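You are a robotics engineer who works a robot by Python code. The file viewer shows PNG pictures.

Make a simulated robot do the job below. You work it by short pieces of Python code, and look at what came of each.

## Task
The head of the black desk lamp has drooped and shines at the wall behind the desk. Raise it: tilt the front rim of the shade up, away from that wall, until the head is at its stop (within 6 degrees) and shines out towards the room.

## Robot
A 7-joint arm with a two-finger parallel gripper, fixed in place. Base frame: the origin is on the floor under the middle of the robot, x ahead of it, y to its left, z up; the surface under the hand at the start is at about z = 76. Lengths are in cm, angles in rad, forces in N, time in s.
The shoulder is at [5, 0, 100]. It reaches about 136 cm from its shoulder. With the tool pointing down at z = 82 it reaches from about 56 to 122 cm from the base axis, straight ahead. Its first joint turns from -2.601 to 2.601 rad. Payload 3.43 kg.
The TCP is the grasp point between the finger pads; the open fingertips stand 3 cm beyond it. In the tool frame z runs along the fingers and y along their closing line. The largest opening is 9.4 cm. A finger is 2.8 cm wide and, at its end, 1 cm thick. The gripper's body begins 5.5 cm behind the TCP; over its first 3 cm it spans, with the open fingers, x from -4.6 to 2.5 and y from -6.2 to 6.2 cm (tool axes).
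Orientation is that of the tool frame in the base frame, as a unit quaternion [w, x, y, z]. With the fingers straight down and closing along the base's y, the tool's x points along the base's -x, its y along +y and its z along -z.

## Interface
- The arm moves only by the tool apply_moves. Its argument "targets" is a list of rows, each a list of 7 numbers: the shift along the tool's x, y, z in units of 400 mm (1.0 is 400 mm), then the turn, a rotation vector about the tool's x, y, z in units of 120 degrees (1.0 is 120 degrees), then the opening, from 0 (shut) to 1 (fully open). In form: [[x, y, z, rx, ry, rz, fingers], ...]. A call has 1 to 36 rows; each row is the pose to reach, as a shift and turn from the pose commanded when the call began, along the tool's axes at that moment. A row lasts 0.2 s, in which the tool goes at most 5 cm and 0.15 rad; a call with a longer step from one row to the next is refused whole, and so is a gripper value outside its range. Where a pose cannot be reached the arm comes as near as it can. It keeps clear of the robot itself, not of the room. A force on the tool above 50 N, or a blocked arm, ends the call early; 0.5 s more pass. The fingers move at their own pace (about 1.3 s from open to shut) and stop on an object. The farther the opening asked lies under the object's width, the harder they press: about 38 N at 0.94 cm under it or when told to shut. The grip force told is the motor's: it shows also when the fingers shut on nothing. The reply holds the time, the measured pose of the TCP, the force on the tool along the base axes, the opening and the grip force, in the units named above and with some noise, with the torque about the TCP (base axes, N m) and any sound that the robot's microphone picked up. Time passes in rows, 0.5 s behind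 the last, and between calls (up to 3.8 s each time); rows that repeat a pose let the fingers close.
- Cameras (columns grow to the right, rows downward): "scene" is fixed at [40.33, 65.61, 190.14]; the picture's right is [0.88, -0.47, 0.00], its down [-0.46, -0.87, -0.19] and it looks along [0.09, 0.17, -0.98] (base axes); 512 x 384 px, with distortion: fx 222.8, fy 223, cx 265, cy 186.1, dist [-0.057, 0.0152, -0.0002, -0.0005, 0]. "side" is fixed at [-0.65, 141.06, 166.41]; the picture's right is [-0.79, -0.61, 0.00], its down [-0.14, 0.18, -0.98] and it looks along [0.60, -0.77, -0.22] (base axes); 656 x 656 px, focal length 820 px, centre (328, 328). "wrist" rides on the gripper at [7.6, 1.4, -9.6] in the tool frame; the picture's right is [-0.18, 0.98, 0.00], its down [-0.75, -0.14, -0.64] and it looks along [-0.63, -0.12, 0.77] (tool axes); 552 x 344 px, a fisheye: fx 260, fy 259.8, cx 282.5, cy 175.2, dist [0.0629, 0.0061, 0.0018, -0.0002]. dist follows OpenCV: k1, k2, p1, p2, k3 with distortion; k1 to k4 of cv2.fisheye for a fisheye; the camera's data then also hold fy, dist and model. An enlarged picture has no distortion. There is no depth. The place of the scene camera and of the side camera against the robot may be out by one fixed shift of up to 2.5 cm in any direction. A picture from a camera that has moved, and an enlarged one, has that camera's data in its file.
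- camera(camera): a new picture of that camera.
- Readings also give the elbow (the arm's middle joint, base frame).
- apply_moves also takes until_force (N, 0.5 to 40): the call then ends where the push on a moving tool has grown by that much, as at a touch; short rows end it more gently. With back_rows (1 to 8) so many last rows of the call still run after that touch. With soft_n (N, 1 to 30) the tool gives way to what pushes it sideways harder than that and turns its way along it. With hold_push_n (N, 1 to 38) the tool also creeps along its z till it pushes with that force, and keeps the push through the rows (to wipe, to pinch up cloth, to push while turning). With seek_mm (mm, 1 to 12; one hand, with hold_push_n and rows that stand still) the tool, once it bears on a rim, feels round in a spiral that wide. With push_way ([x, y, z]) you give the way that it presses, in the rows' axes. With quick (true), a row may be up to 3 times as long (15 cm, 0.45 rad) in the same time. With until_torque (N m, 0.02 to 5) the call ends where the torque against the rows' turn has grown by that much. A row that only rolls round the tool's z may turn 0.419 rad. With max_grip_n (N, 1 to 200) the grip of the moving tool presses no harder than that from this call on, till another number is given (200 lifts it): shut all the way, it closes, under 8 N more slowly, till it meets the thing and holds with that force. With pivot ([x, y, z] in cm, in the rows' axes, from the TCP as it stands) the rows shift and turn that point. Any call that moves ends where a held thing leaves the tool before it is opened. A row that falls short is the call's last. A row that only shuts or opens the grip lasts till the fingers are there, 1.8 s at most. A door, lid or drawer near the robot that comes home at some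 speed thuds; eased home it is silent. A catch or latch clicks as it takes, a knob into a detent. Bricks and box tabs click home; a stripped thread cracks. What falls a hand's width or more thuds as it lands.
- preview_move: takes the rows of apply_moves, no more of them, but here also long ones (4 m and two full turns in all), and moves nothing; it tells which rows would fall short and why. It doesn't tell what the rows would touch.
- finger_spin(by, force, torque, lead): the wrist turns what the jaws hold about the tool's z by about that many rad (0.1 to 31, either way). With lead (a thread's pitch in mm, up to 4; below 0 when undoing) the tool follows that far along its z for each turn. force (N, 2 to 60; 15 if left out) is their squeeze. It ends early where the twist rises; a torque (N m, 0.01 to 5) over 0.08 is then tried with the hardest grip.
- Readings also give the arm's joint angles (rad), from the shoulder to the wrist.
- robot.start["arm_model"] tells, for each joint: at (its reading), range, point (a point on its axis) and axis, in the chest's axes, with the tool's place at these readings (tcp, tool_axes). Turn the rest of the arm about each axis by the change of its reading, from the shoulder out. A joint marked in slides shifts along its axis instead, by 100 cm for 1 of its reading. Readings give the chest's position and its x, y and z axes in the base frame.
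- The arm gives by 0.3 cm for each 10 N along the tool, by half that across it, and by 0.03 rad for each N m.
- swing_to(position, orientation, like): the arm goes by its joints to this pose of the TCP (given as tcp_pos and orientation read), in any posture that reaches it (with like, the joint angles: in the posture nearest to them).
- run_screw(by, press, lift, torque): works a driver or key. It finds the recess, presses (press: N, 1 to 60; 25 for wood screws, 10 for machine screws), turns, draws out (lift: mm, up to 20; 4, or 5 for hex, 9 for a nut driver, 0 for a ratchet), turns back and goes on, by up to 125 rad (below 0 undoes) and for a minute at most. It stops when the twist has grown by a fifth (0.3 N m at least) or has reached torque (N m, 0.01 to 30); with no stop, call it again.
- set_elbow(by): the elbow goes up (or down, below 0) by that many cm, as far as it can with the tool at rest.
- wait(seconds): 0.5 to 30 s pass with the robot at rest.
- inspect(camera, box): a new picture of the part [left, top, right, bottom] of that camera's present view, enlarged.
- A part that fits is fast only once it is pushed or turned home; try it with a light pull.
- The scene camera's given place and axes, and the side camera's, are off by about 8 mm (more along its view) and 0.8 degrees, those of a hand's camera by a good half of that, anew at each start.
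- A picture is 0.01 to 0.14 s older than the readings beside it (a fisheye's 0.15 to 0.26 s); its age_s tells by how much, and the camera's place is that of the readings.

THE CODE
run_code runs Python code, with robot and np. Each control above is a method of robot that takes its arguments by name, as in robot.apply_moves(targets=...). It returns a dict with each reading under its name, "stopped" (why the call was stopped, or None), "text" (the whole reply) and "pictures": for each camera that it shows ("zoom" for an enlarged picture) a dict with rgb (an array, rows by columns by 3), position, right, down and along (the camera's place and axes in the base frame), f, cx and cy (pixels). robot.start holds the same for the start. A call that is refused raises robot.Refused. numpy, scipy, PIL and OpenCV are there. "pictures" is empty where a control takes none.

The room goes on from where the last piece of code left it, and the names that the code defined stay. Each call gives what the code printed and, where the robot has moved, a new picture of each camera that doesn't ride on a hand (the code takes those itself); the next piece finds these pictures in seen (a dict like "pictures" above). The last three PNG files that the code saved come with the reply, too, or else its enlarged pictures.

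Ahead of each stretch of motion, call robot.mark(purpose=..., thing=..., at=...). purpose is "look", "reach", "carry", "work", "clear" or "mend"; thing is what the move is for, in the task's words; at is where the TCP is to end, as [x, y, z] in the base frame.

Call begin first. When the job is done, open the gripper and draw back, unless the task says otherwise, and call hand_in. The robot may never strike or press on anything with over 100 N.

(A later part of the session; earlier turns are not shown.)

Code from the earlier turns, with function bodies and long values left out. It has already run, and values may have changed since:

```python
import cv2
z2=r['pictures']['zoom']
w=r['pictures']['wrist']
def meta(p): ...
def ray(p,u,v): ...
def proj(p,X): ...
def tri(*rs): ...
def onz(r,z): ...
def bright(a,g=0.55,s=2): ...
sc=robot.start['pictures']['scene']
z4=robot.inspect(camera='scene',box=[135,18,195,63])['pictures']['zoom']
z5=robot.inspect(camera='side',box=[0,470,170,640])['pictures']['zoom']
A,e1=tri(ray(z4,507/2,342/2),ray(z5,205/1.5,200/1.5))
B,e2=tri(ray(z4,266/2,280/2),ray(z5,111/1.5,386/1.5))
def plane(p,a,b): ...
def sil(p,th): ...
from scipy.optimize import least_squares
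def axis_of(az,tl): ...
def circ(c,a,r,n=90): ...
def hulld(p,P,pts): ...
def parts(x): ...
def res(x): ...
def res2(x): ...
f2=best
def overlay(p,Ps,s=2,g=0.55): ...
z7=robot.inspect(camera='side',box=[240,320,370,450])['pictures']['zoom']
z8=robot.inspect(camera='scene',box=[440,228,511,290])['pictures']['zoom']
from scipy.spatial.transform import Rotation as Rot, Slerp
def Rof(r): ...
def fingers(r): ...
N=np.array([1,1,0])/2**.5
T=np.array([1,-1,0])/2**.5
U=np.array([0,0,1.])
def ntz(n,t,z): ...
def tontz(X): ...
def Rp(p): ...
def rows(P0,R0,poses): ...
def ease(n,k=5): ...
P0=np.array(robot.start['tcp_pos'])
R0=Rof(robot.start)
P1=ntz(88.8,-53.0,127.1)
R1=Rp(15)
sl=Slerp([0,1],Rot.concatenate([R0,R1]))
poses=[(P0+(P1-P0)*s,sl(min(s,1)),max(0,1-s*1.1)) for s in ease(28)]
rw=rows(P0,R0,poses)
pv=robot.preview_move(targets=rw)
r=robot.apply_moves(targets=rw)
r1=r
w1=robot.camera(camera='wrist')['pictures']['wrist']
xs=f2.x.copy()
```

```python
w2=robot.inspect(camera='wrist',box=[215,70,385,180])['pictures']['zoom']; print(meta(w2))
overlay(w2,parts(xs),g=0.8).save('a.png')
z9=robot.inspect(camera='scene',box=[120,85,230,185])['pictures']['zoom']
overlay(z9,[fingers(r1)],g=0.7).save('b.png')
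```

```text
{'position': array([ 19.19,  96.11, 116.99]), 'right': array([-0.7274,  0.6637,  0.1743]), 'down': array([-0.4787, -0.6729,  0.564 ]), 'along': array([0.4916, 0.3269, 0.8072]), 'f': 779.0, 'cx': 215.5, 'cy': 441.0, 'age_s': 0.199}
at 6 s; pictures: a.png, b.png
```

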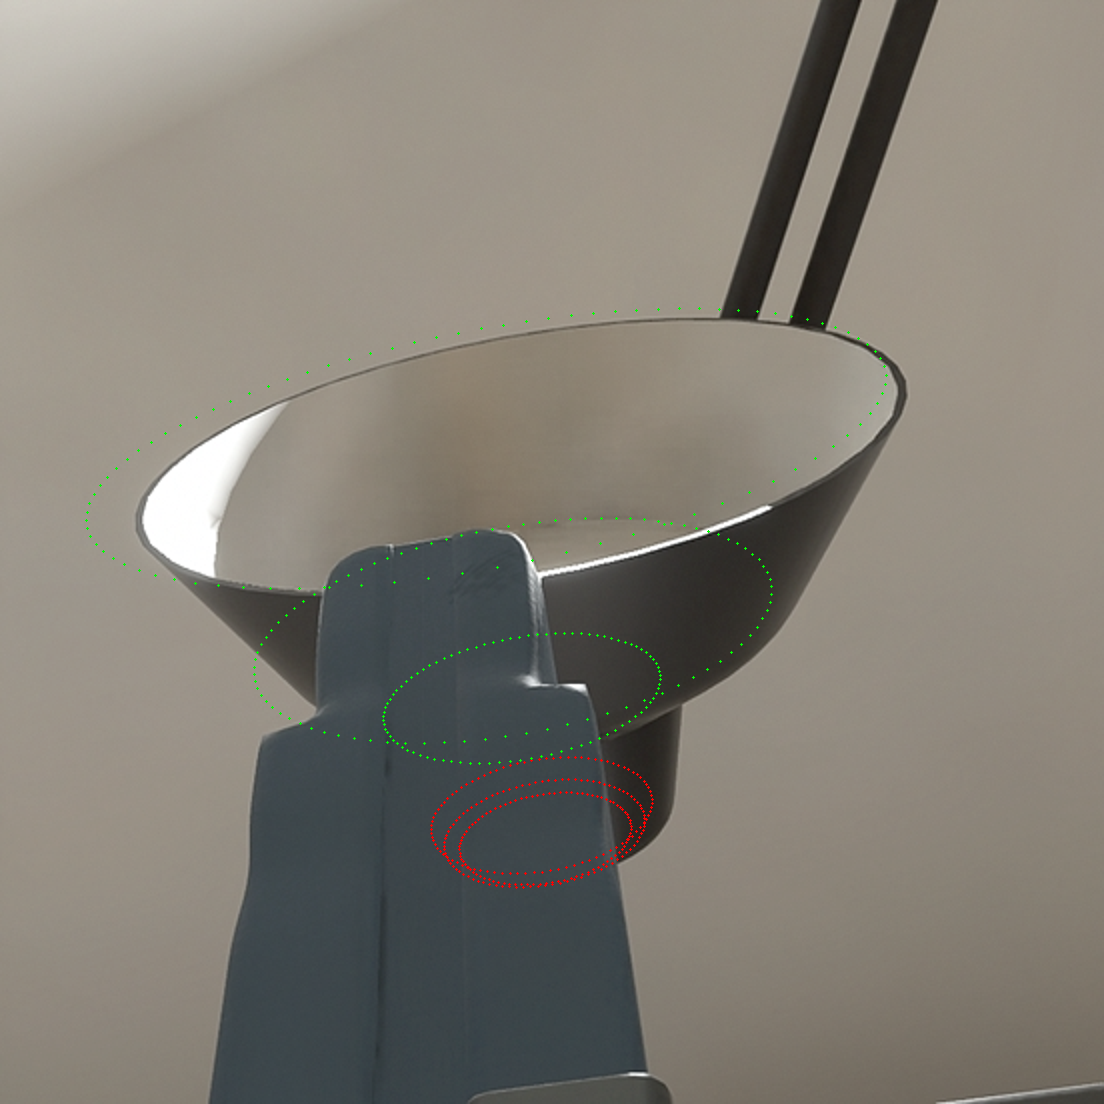

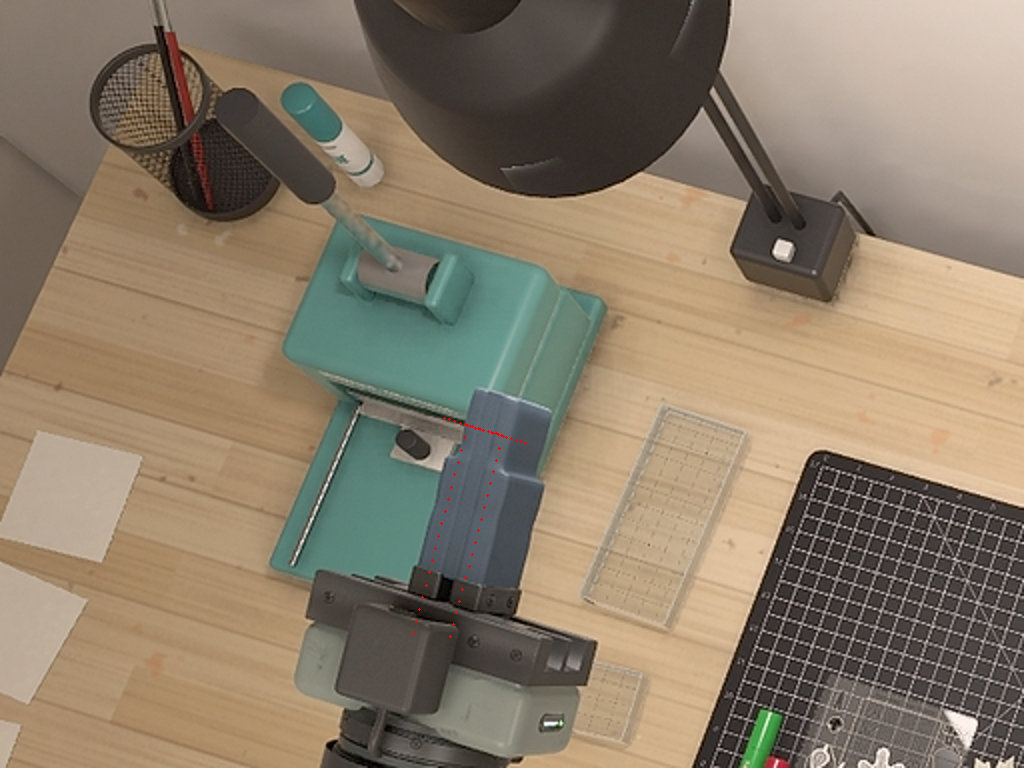

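```python
W=np.array([(135,522),(150,487),(200,447),(287,400),(400,362),(550,329),(690,318),(780,321),(850,335),(893,361),(907,392),(900,418),(850,465),(770,512),(660,552),(545,578),(320,597),(240,594),(180,580),(148,555)])/2
def rr(d):
    x=f2.x; a=axis_of(x[3],x[4]+d[3]); return hulld(w2,circ(x[:3]+d[:3]+axis_of(x[3],x[4])*x[10],a,x[11]),W)
g=least_squares(rr,[0,0,0,0]);print(g.x.round(2),tontz(g.x[:3]),np.abs(g.fun).mean())
x=f2.x;a=axis_of(x[3],x[4]);C=x[:3]+a*x[10];rim=circ(C,a,x[11],360);F=rim[np.argmin(rim[:,2])];H=(A+B)/2
print('front rim',tontz(F),tontz(F+g.x[:3]),'hinge',tontz(H))
# shift of the scene camera, from the fingertip's upper edge
tip=Rof(r1).apply([-1.4,0,3])+r1['tcp_pos'];o,d=ray(z9,497/2,393/2)
for dz in(0,0.5,1,1.5): print(dz,tontz(tip-onz((o,d),tip[2]+dz)))
# hinge in the same frame as the shade's fit
z5s=dict(z5);k=z5['f']/z2['f'];z5s['cx']+=x[12]*10*k;z5s['cy']+=x[13]*10*k
A2,e1=tri(ray(z4,507/2,342/2),ray(z5s,205/1.5,200/1.5)); B2,e2=tri(ray(z4,266/2,280/2),ray(z5s,111/1.5,386/1.5));print(tontz((A2+B2)/2),e1,e2)
```

```text
[-1.26  0.41 -0.55 -0.01] [-0.6  -1.18 -0.55] 0.625876632840351
front rim [ 99.12 -52.47 133.88] [ 98.52 -53.65 133.33] hinge [110.76 -56.26 145.94]
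0 [-1.61 -0.53  0.02]
0.5 [-1.4  -0.88 -0.48]
1 [-1.26 -1.17 -0.98]
1.5 [-1.12 -1.45 -1.48]
[111.13 -56.49 145.76] [0.01, 0.01] [0.0, 0.0]
at 6 s; pictures: none, as the robot has not moved
```

```python
Hn,Hz,Tt,RAD,A0=110.1,144.95,-53.6,16.9,-44.6
def arc(th,depth=1.1,below=0):
    a=np.radians(A0+th); R=Rp(15-0.28*max(th,0))
    return ntz(Hn-RAD*np.cos(a),Tt,Hz+RAD*np.sin(a))-R.apply([-1.4-below,0,depth]),R,0
Pa,Ra,_=arc(0,below=1.0)
Pc=np.array(r1['tcp_pos']);Rc=Rof(r1)
print(robot.preview_move(targets=rows(P1,R1,[arc(t) for t in range(0,120,5)]))['text'])
M=Pa-Ra.apply([-0.8,0,1.5])
ap=[((1-s)**2*P1+2*s*(1-s)*M+s*s*Pa,Ra,0) for s in ease(7,3)]
print([tontz(p[0]) for p in ap])
robot.mark(purpose='reach',thing='front rim of the shade of the black desk lamp',at=[float(v) for v in Pa])
r=robot.apply_moves(targets=rows(P1,R1,ap)); print(r['text'],tontz(r['tcp_pos']))
if r['stopped'] is None and np.linalg.norm(r['ft_force'])<3:
    ps=[arc(0,below=0.5),arc(0)]+[arc(t) for t in np.linspace(0,42,27)[1:]]
    robot.mark(purpose='work',thing='front rim of the shade of the black desk lamp',at=[float(v) for v in ps[-1][0]])
    r=robot.apply_moves(targets=rows(Pa,Ra,ps),until_force=16); print(r['text'],tontz(r['tcp_pos']),tontz(ps[-1][0]))
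r2=r
w3=robot.camera(camera='wrist')['pictures']['wrist']; bright(w3['rgb'],g=0.8).save('a.png')
```

```text
would fall short: row 24 (row 24: joint 3, 4 at its end (1 is at the shoulder); short by 1.2 cm and 0.017 rad; no clear posture reaches the last pose from here)
[array([ 89.78, -53.08, 127.39]), array([ 91.58, -53.22, 127.95]), array([ 93.85, -53.38, 128.71]), array([ 95.62, -53.5 , 129.38]), array([ 96.88, -53.58, 129.97]), array([ 97.43, -53.6 , 130.32]), array([ 97.63, -53.6 , 130.48])]
time: 7.9
tcp_pos: [31.35, 106.84, 130.15]
orientation: [0.732, -0.234, 0.564, 0.302]
ft_force: [0.1, -0.6, -0.4]
torque: [0.03, 0.02, -0.03]
width: 0.0
grasp_force: 27.1
joint angles: [-1.436, 1.831, 0.197, 0.278, -1.651, -0.63, 1.477]
elbow: [16.38, 84.08, 122.22]
joints allow a turn about the tool's z of: [1.396, -4.363]
chest position: [-0.0, 0.03, 99.99]
chest axes: [[1.0, 0.0, 0.0], [0.0, 1.0, 0.0], [0.0, 0.0, 1.0]] [ 97.72 -53.38 130.15]
time: 13.9
tcp_pos: [27.4, 103.25, 142.44]
orientation: [0.669, -0.263, 0.637, 0.277]
ft_force: [-0.7, -0.7, -6.0]
torque: [-0.1, 0.1, 0.0]
width: 0.0
grasp_force: 27.5
joint angles: [-1.478, 2.004, 0.204, 0.283, -1.164, -0.771, 0.988]
elbow: [12.35, 79.94, 137.03]
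joints allow a turn about the tool's z of: [1.92, -4.014]
chest position: [-0.0, 0.04, 99.99]
chest axes: [[1.0, 0.0, 0.0], [0.0, 1.0, -0.0002], [0.0, 0.0002, 1.0]] [ 92.38 -53.63 142.44] [ 92.2  -53.6  142.72]
at 14 s; pictures: scene, side, a.png
```

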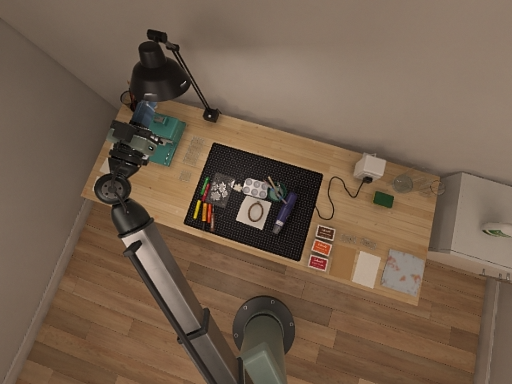

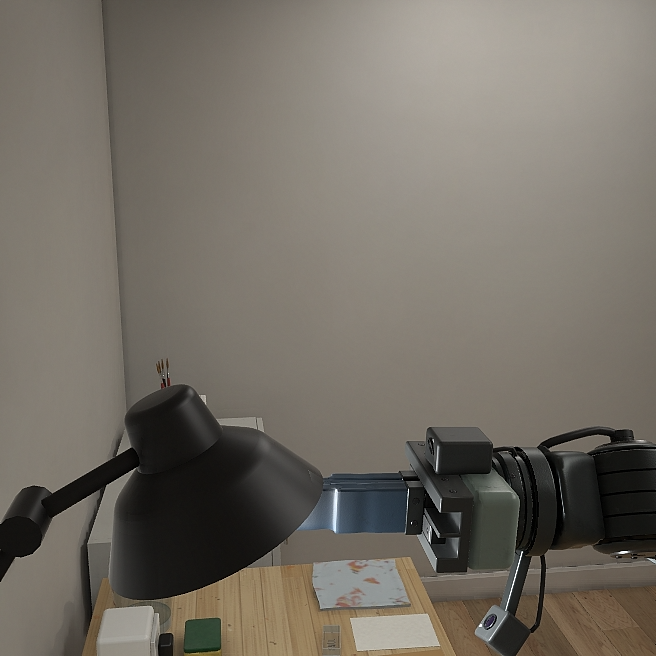

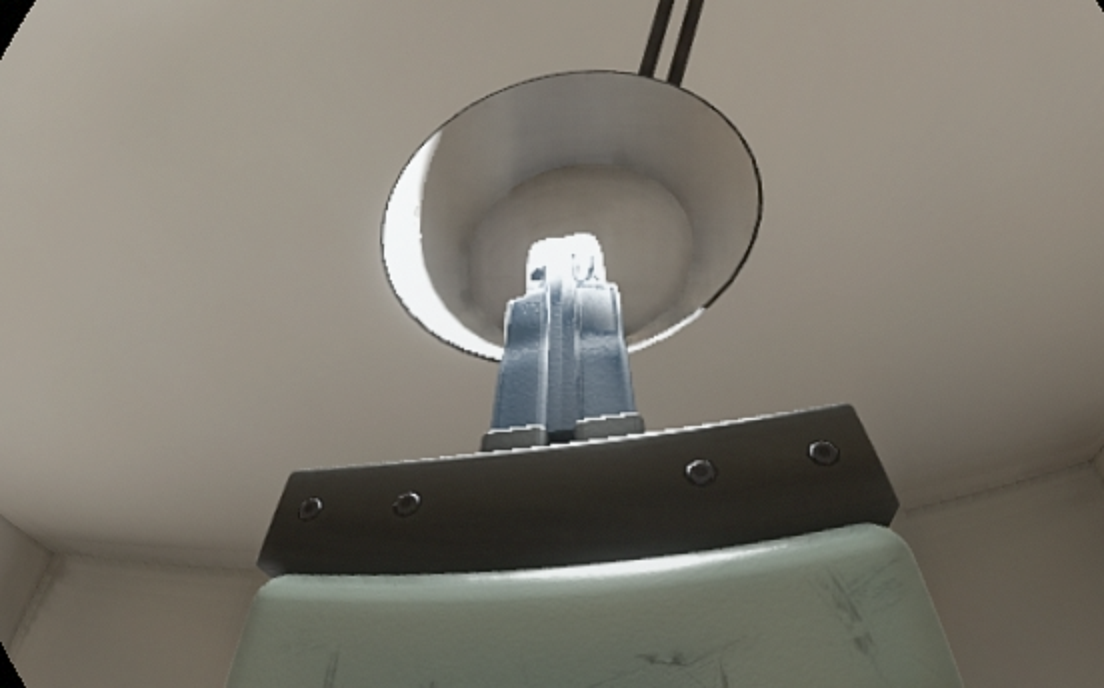

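```python
Hc=(A2+B2)/2
def sideshot(box=[0,250,400,650]):
    p=robot.inspect(camera='side',box=box)['pictures']['zoom'];k=p['f']/z2['f'];p=dict(p);p['cx']+=f2.x[12]*10*k;p['cy']+=f2.x[13]*10*k;return p
def rotparts(th):
    R=Rot.from_rotvec(-T*np.radians(th));return [R.apply(P-Hc)+Hc for P in parts(f2.x)]
def headangle(p,lo=0,hi=130):
    g=cv2.GaussianBlur(cv2.cvtColor(p['rgb'],cv2.COLOR_RGB2GRAY).astype(np.float32),(0,0),2);m=np.hypot(cv2.Sobel(g,cv2.CV_32F,1,0),cv2.Sobel(g,cv2.CV_32F,0,1));out=[]
    for th in np.arange(lo,hi,0.2):
        mk=np.zeros(g.shape,np.uint8)
        for P in rotparts(th): cv2.fillConvexPoly(mk,cv2.convexHull((proj(p,P)*16).astype(np.int32)),1,shift=4)
        e=cv2.morphologyEx(mk,cv2.MORPH_GRADIENT,np.ones((3,3)))>0;out.append((m[e].mean() if e.any() else 0,th))
    return max(out)
s1=sideshot();ha=headangle(s1);print(ha);overlay(s1,rotparts(ha[1]),1.5).save('a.png')
```

```text
(np.float32(65.75373), np.float64(44.6))
at 14 s; pictures: a.png
```

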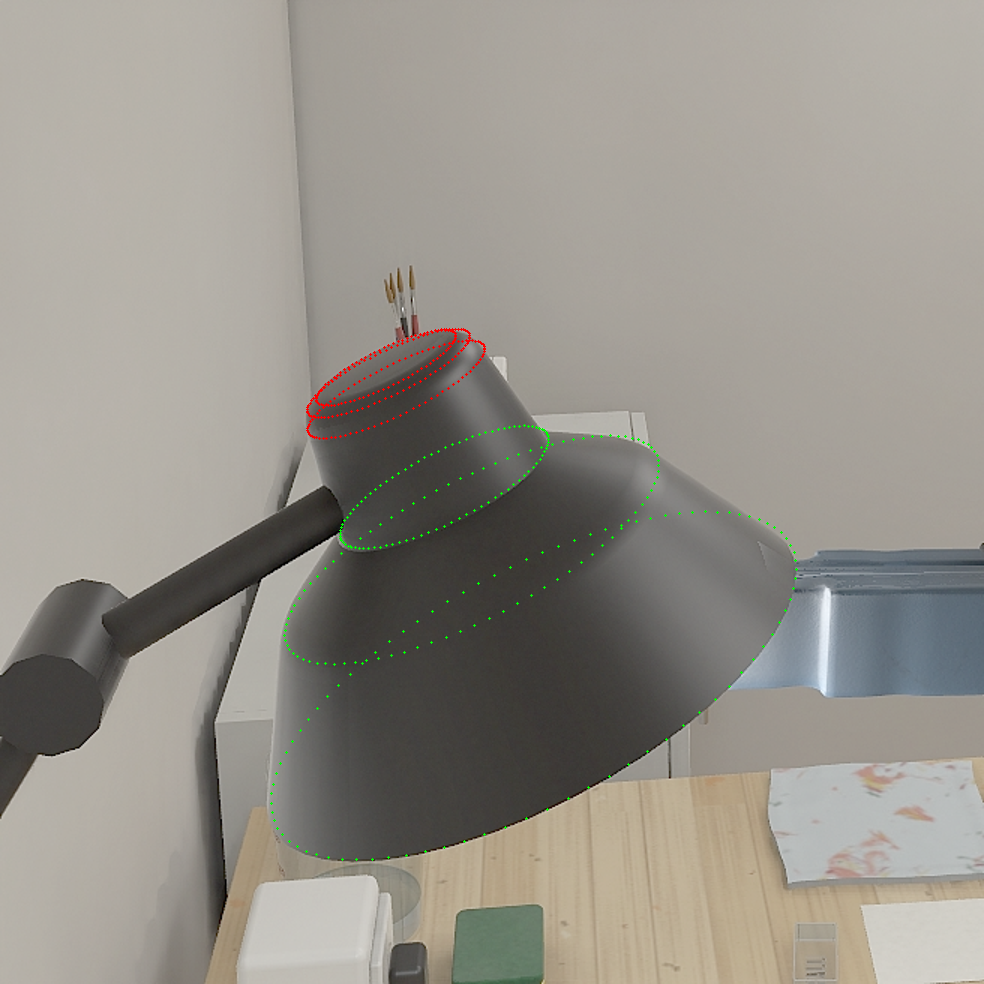

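```python
Pk,Rk,_=arc(42)
ps=[arc(t) for t in np.linspace(42,80,37)[1:]]
robot.mark(purpose='work',thing='front rim of the shade of the black desk lamp',at=[float(v) for v in ps[-1][0]])
r=robot.apply_moves(targets=rows(Pk,Rk,ps),until_force=6); print(r['text'],tontz(r['tcp_pos'])); r3=r
def thof(r): return min((np.linalg.norm(arc(t)[0]-r['tcp_pos']),t) for t in np.arange(0,120,0.2))
print(thof(r))
s2=sideshot([0,200,420,620]);ha=headangle(s2,40);print(ha);overlay(s2,rotparts(ha[1]),1.5).save('a.png')
```

```text
time: 17.2
tcp_pos: [27.38, 103.19, 146.08]
orientation: [0.648, -0.273, 0.658, 0.269]
ft_force: [-0.2, -1.4, -1.4]
torque: [-0.02, -0.01, -0.04]
width: 0.0
grasp_force: 27.5
joint angles: [-1.478, 2.049, 0.215, 0.293, -1.049, -0.829, 0.878]
elbow: [12.45, 80.27, 141.76]
joints allow a turn about the tool's z of: [2.094, -3.84]
chest position: [-0.0, 0.03, 99.99]
chest axes: [[1.0, 0.0, 0.0], [0.0, 1.0, 0.0], [0.0, 0.0, 1.0]]
stopped in row 14: the force on the tool changed by as much as was asked; the commanded pose now lies on the row's line, as far along as the tool got [ 92.33 -53.61 146.08]
(np.float64(0.03518780360888981), np.float64(53.2))
(np.float32(77.11541), np.float64(57.80000000000025))
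at 17 s; pictures: scene, side, a.png
```

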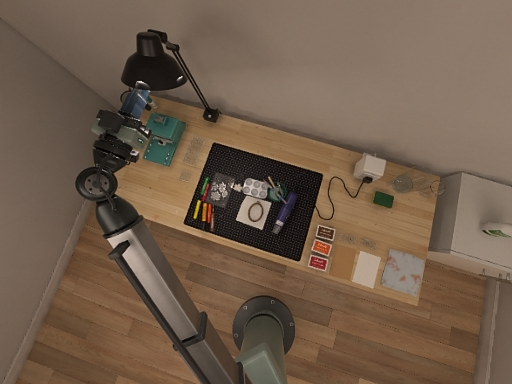

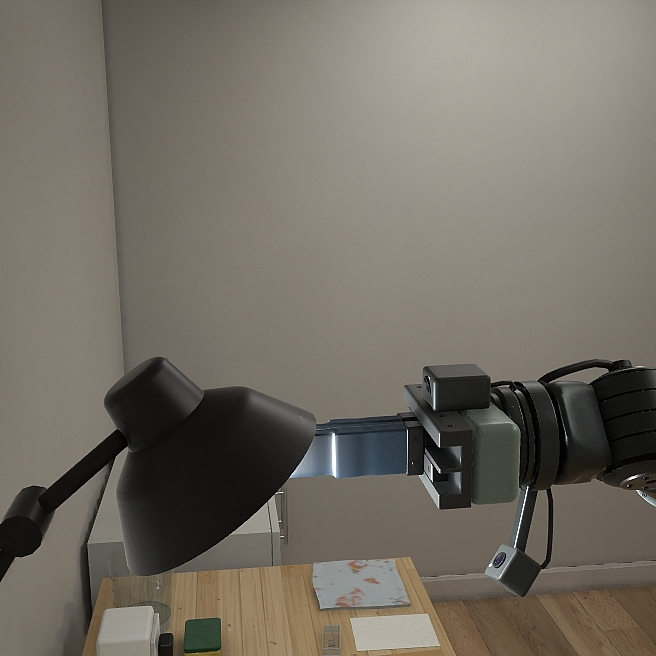

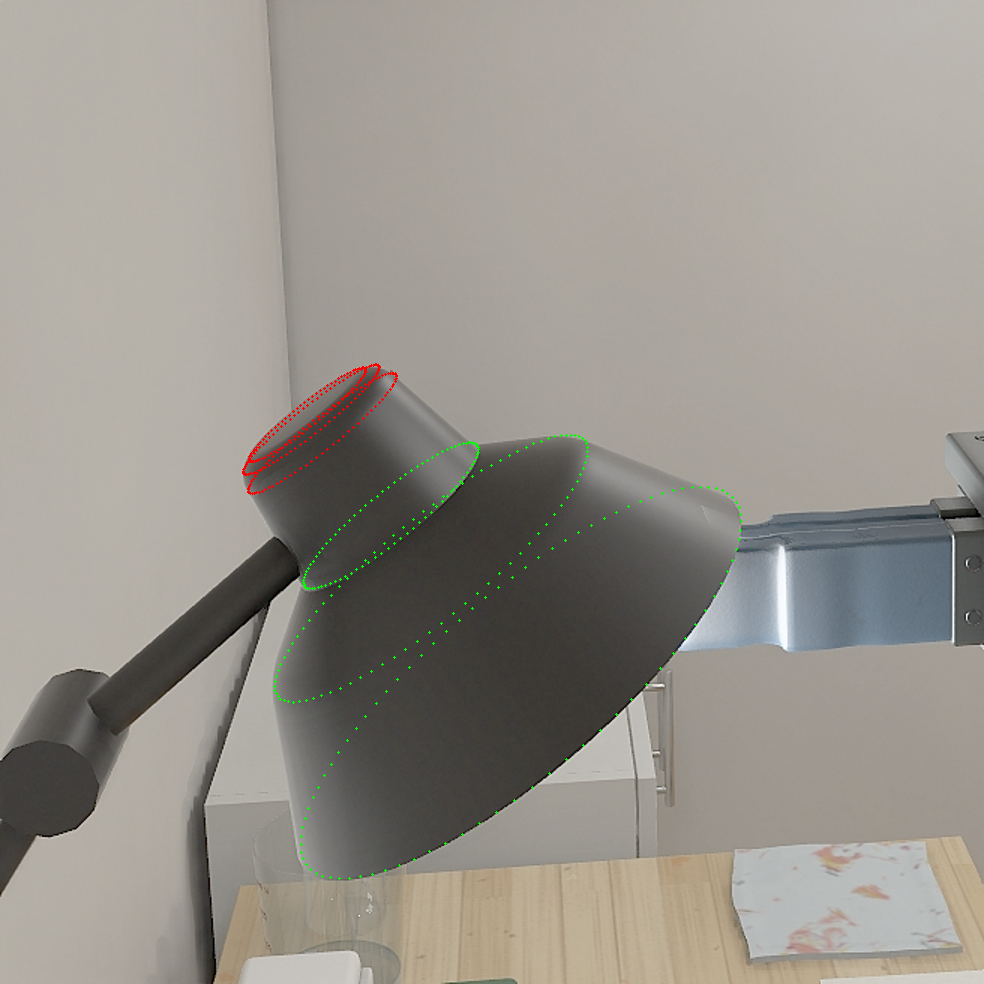

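```python
Pk,Rk=np.array(r3['tcp_pos']),Rof(r3)
Pb,Rb,_=arc(53.6)
ps=[arc(t) for t in 53.6+0.7*np.arange(1,31)]
robot.mark(purpose='work',thing='front rim of the shade of the black desk lamp',at=[float(v) for v in arc(57)[0]])
r=robot.apply_moves(targets=rows(Pb,Rb,ps),until_force=14); print(r['text'],tontz(r['tcp_pos'])); r4=r
print(thof(r))
s3=sideshot([0,200,420,620]);ha=headangle(s3,40);print(ha);overlay(s3,rotparts(ha[1]),1.5).save('a.png')
```

```text
time: 18.6
tcp_pos: [27.35, 103.18, 146.12]
orientation: [0.645, -0.274, 0.662, 0.266]
ft_force: [-0.1, -0.9, -1.4]
torque: [-0.01, 0.0, 0.05]
width: 0.0
grasp_force: 27.3
joint angles: [-1.478, 2.051, 0.216, 0.293, -1.037, -0.838, 0.867]
elbow: [12.02, 80.24, 142.0]
joints allow a turn about the tool's z of: [2.094, -3.84]
chest position: [-0.0, 0.03, 99.99]
chest axes: [[1.0, 0.0, 0.0], [0.0, 1.0, 0.0], [0.0, 0.0, 1.0]]
stopped in row 4: the force on the tool changed by as much as was asked; the commanded pose now lies on the row's line, as far along as the tool got [ 92.3  -53.62 146.12]
(np.float64(0.024695030949102297), np.float64(53.400000000000006))
(np.float32(77.17323), np.float64(57.80000000000025))
at 19 s; pictures: scene, side, a.png
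```

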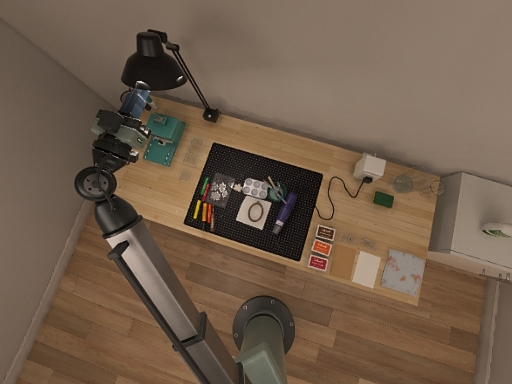

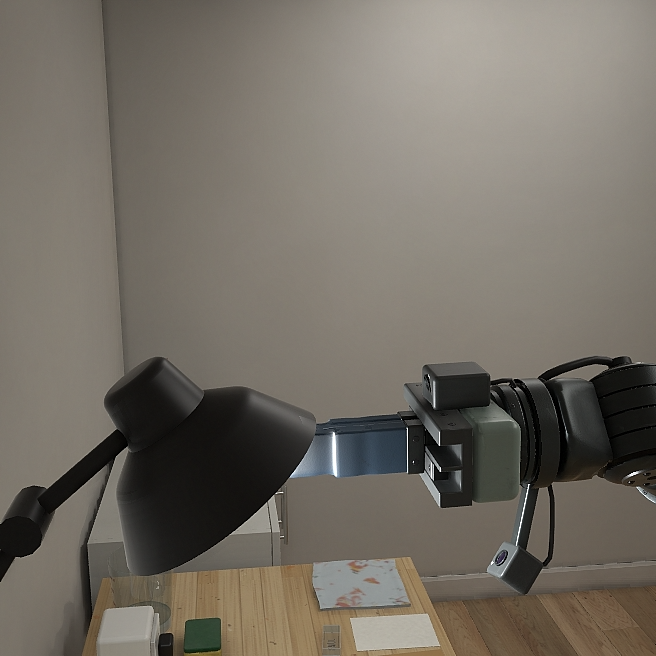

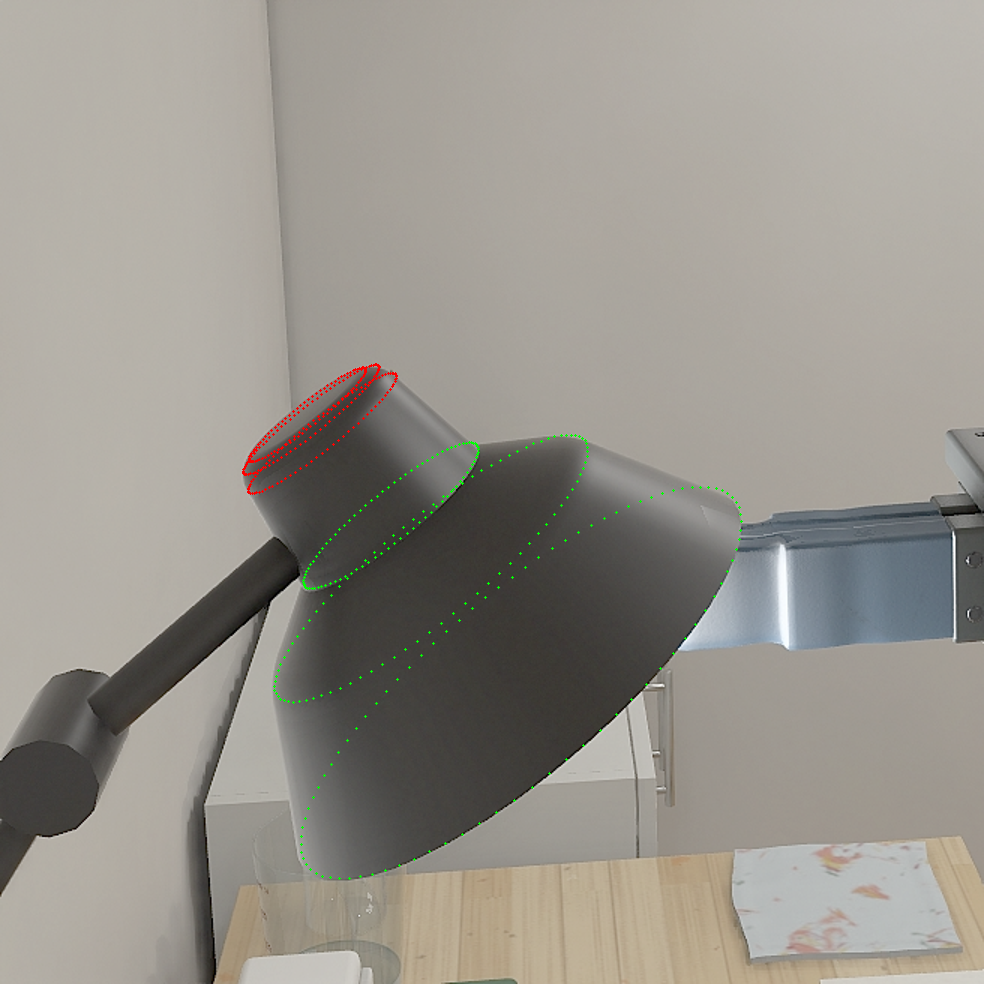

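```python
Pk,Rk=np.array(r4['tcp_pos']),Rof(r4)
Pe=Pk-16*N-4*U; M=Pk-2.5*N-3*U
ps=[]
for s in ease(13,3):
    P=(1-s)**2*Pk+2*s*(1-s)*M+s*s*Pe; ps.append((P,Rk,float(np.clip(((Pk-P)@N-4)/11,0,1))))
robot.mark(purpose='clear',thing='head of the black desk lamp',at=[float(v) for v in Pe])
r=robot.apply_moves(targets=rows(Pk,Rk,ps)); print(r['text'])
s4=sideshot([0,200,420,620]);ha=headangle(s4,20);print(ha);overlay(s4,rotparts(ha[1]),1.5).save('a.png')
sc2=robot.camera(camera='scene')['pictures']['scene']
bright(np.vstack([sc['rgb'][:320],sc2['rgb'][:320]]),g=0.8,s=2).save('b.png')
```

```text
time: 21.5
tcp_pos: [16.15, 91.95, 142.0]
orientation: [0.646, -0.274, 0.661, 0.266]
ft_force: [0.0, 0.5, 0.5]
torque: [-0.01, 0.02, 0.01]
width: 9.37
grasp_force: 0.1
joint angles: [-1.607, 2.07, 0.157, 0.23, -1.129, -0.946, 0.916]
elbow: [2.24, 69.08, 137.72]
joints allow a turn about the tool's z of: [2.094, -3.84]
chest position: [-0.0, 0.03, 99.99]
chest axes: [[1.0, 0.0, 0.0], [0.0, 1.0, 0.0], [0.0, 0.0, 1.0]]
(np.float32(73.39412), np.float64(57.79999999999987))
at 22 s; pictures: scene, side, a.png, b.png
```

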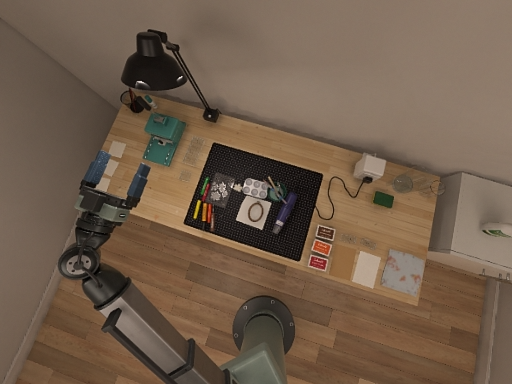

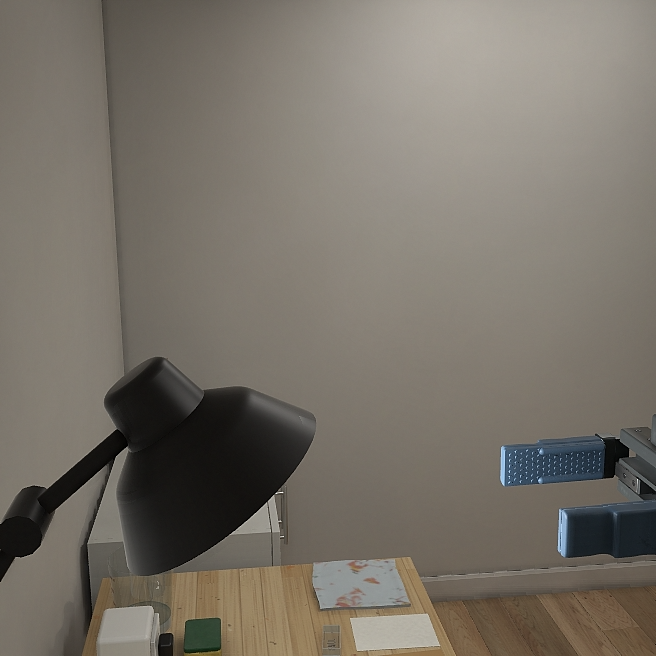

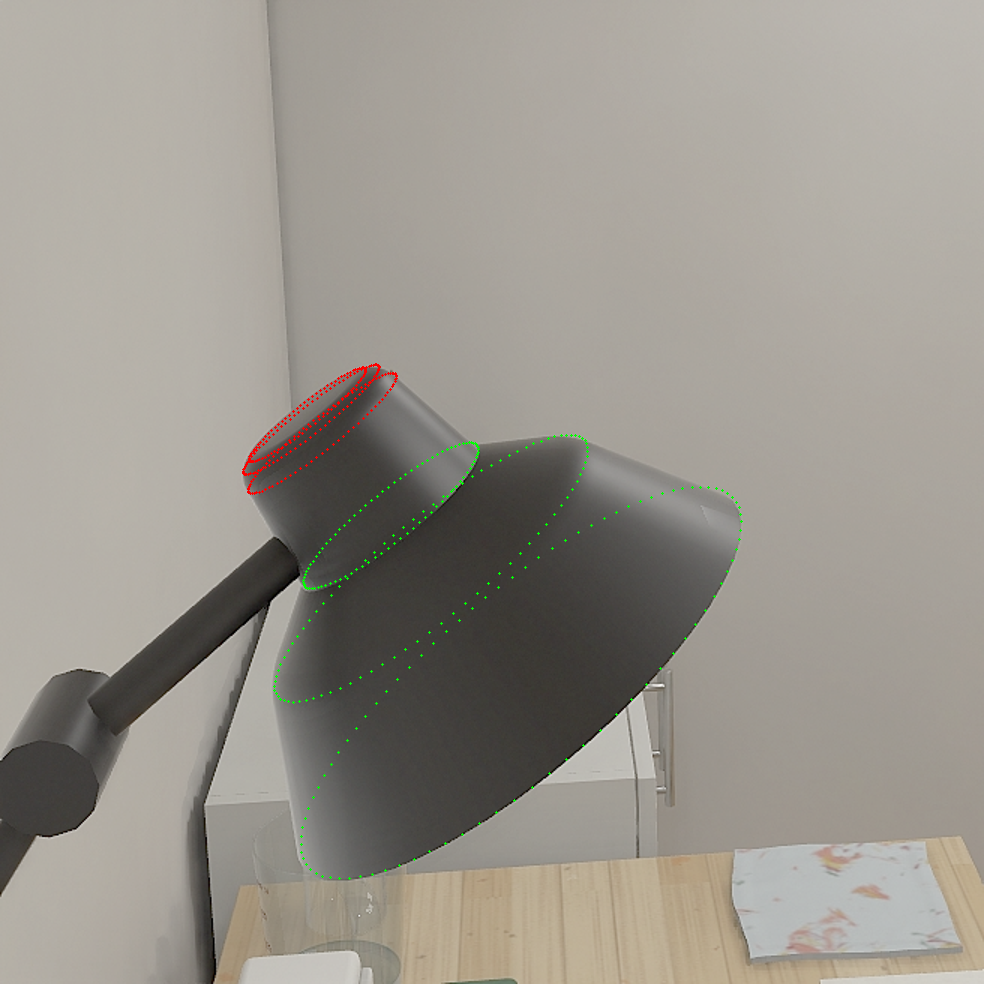

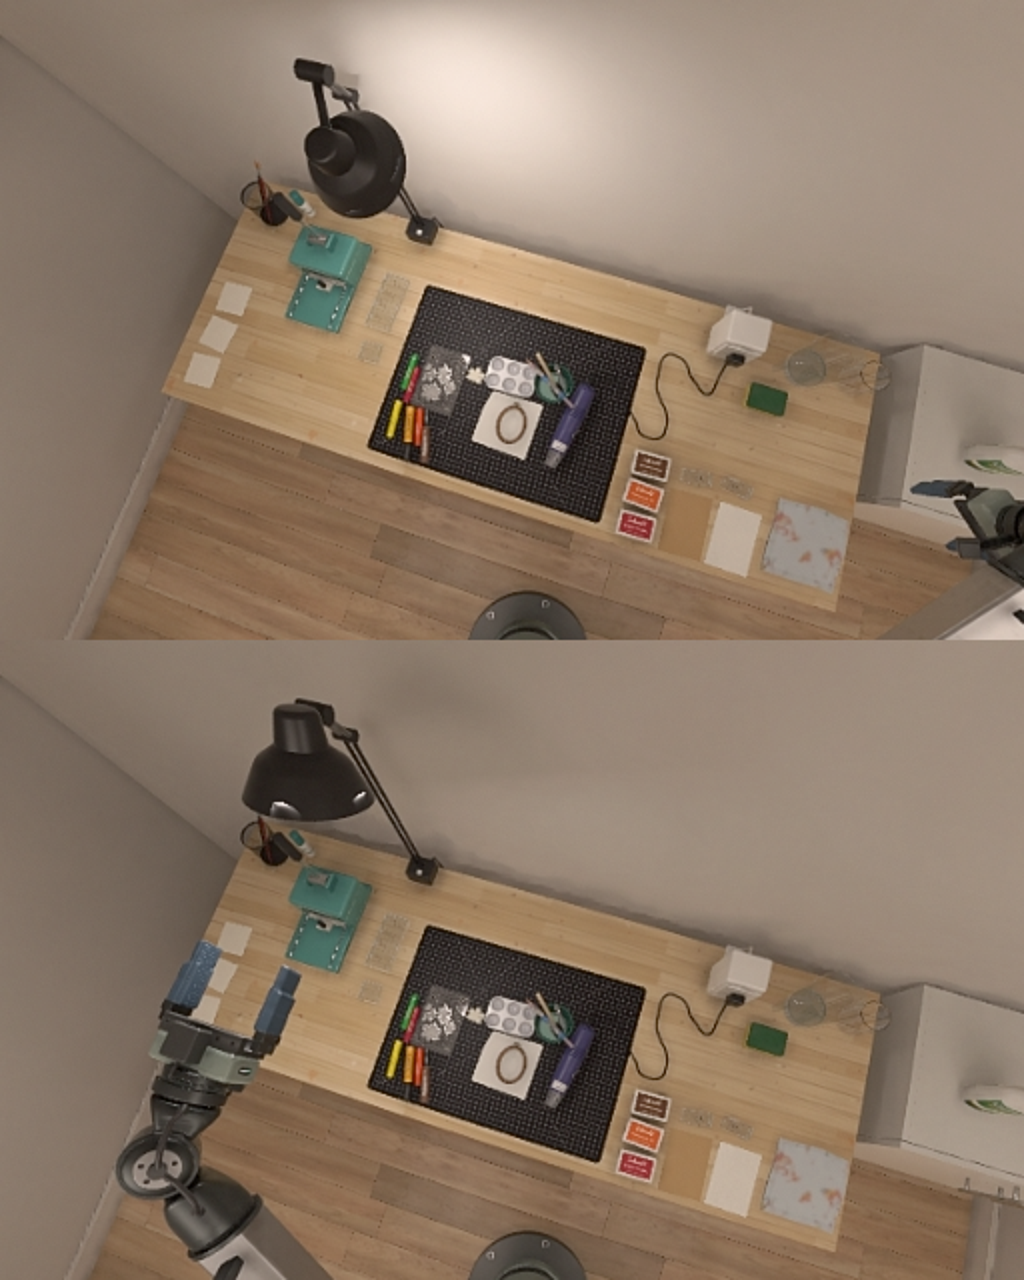

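Request:
hand_in()

```text
Handed in.
```

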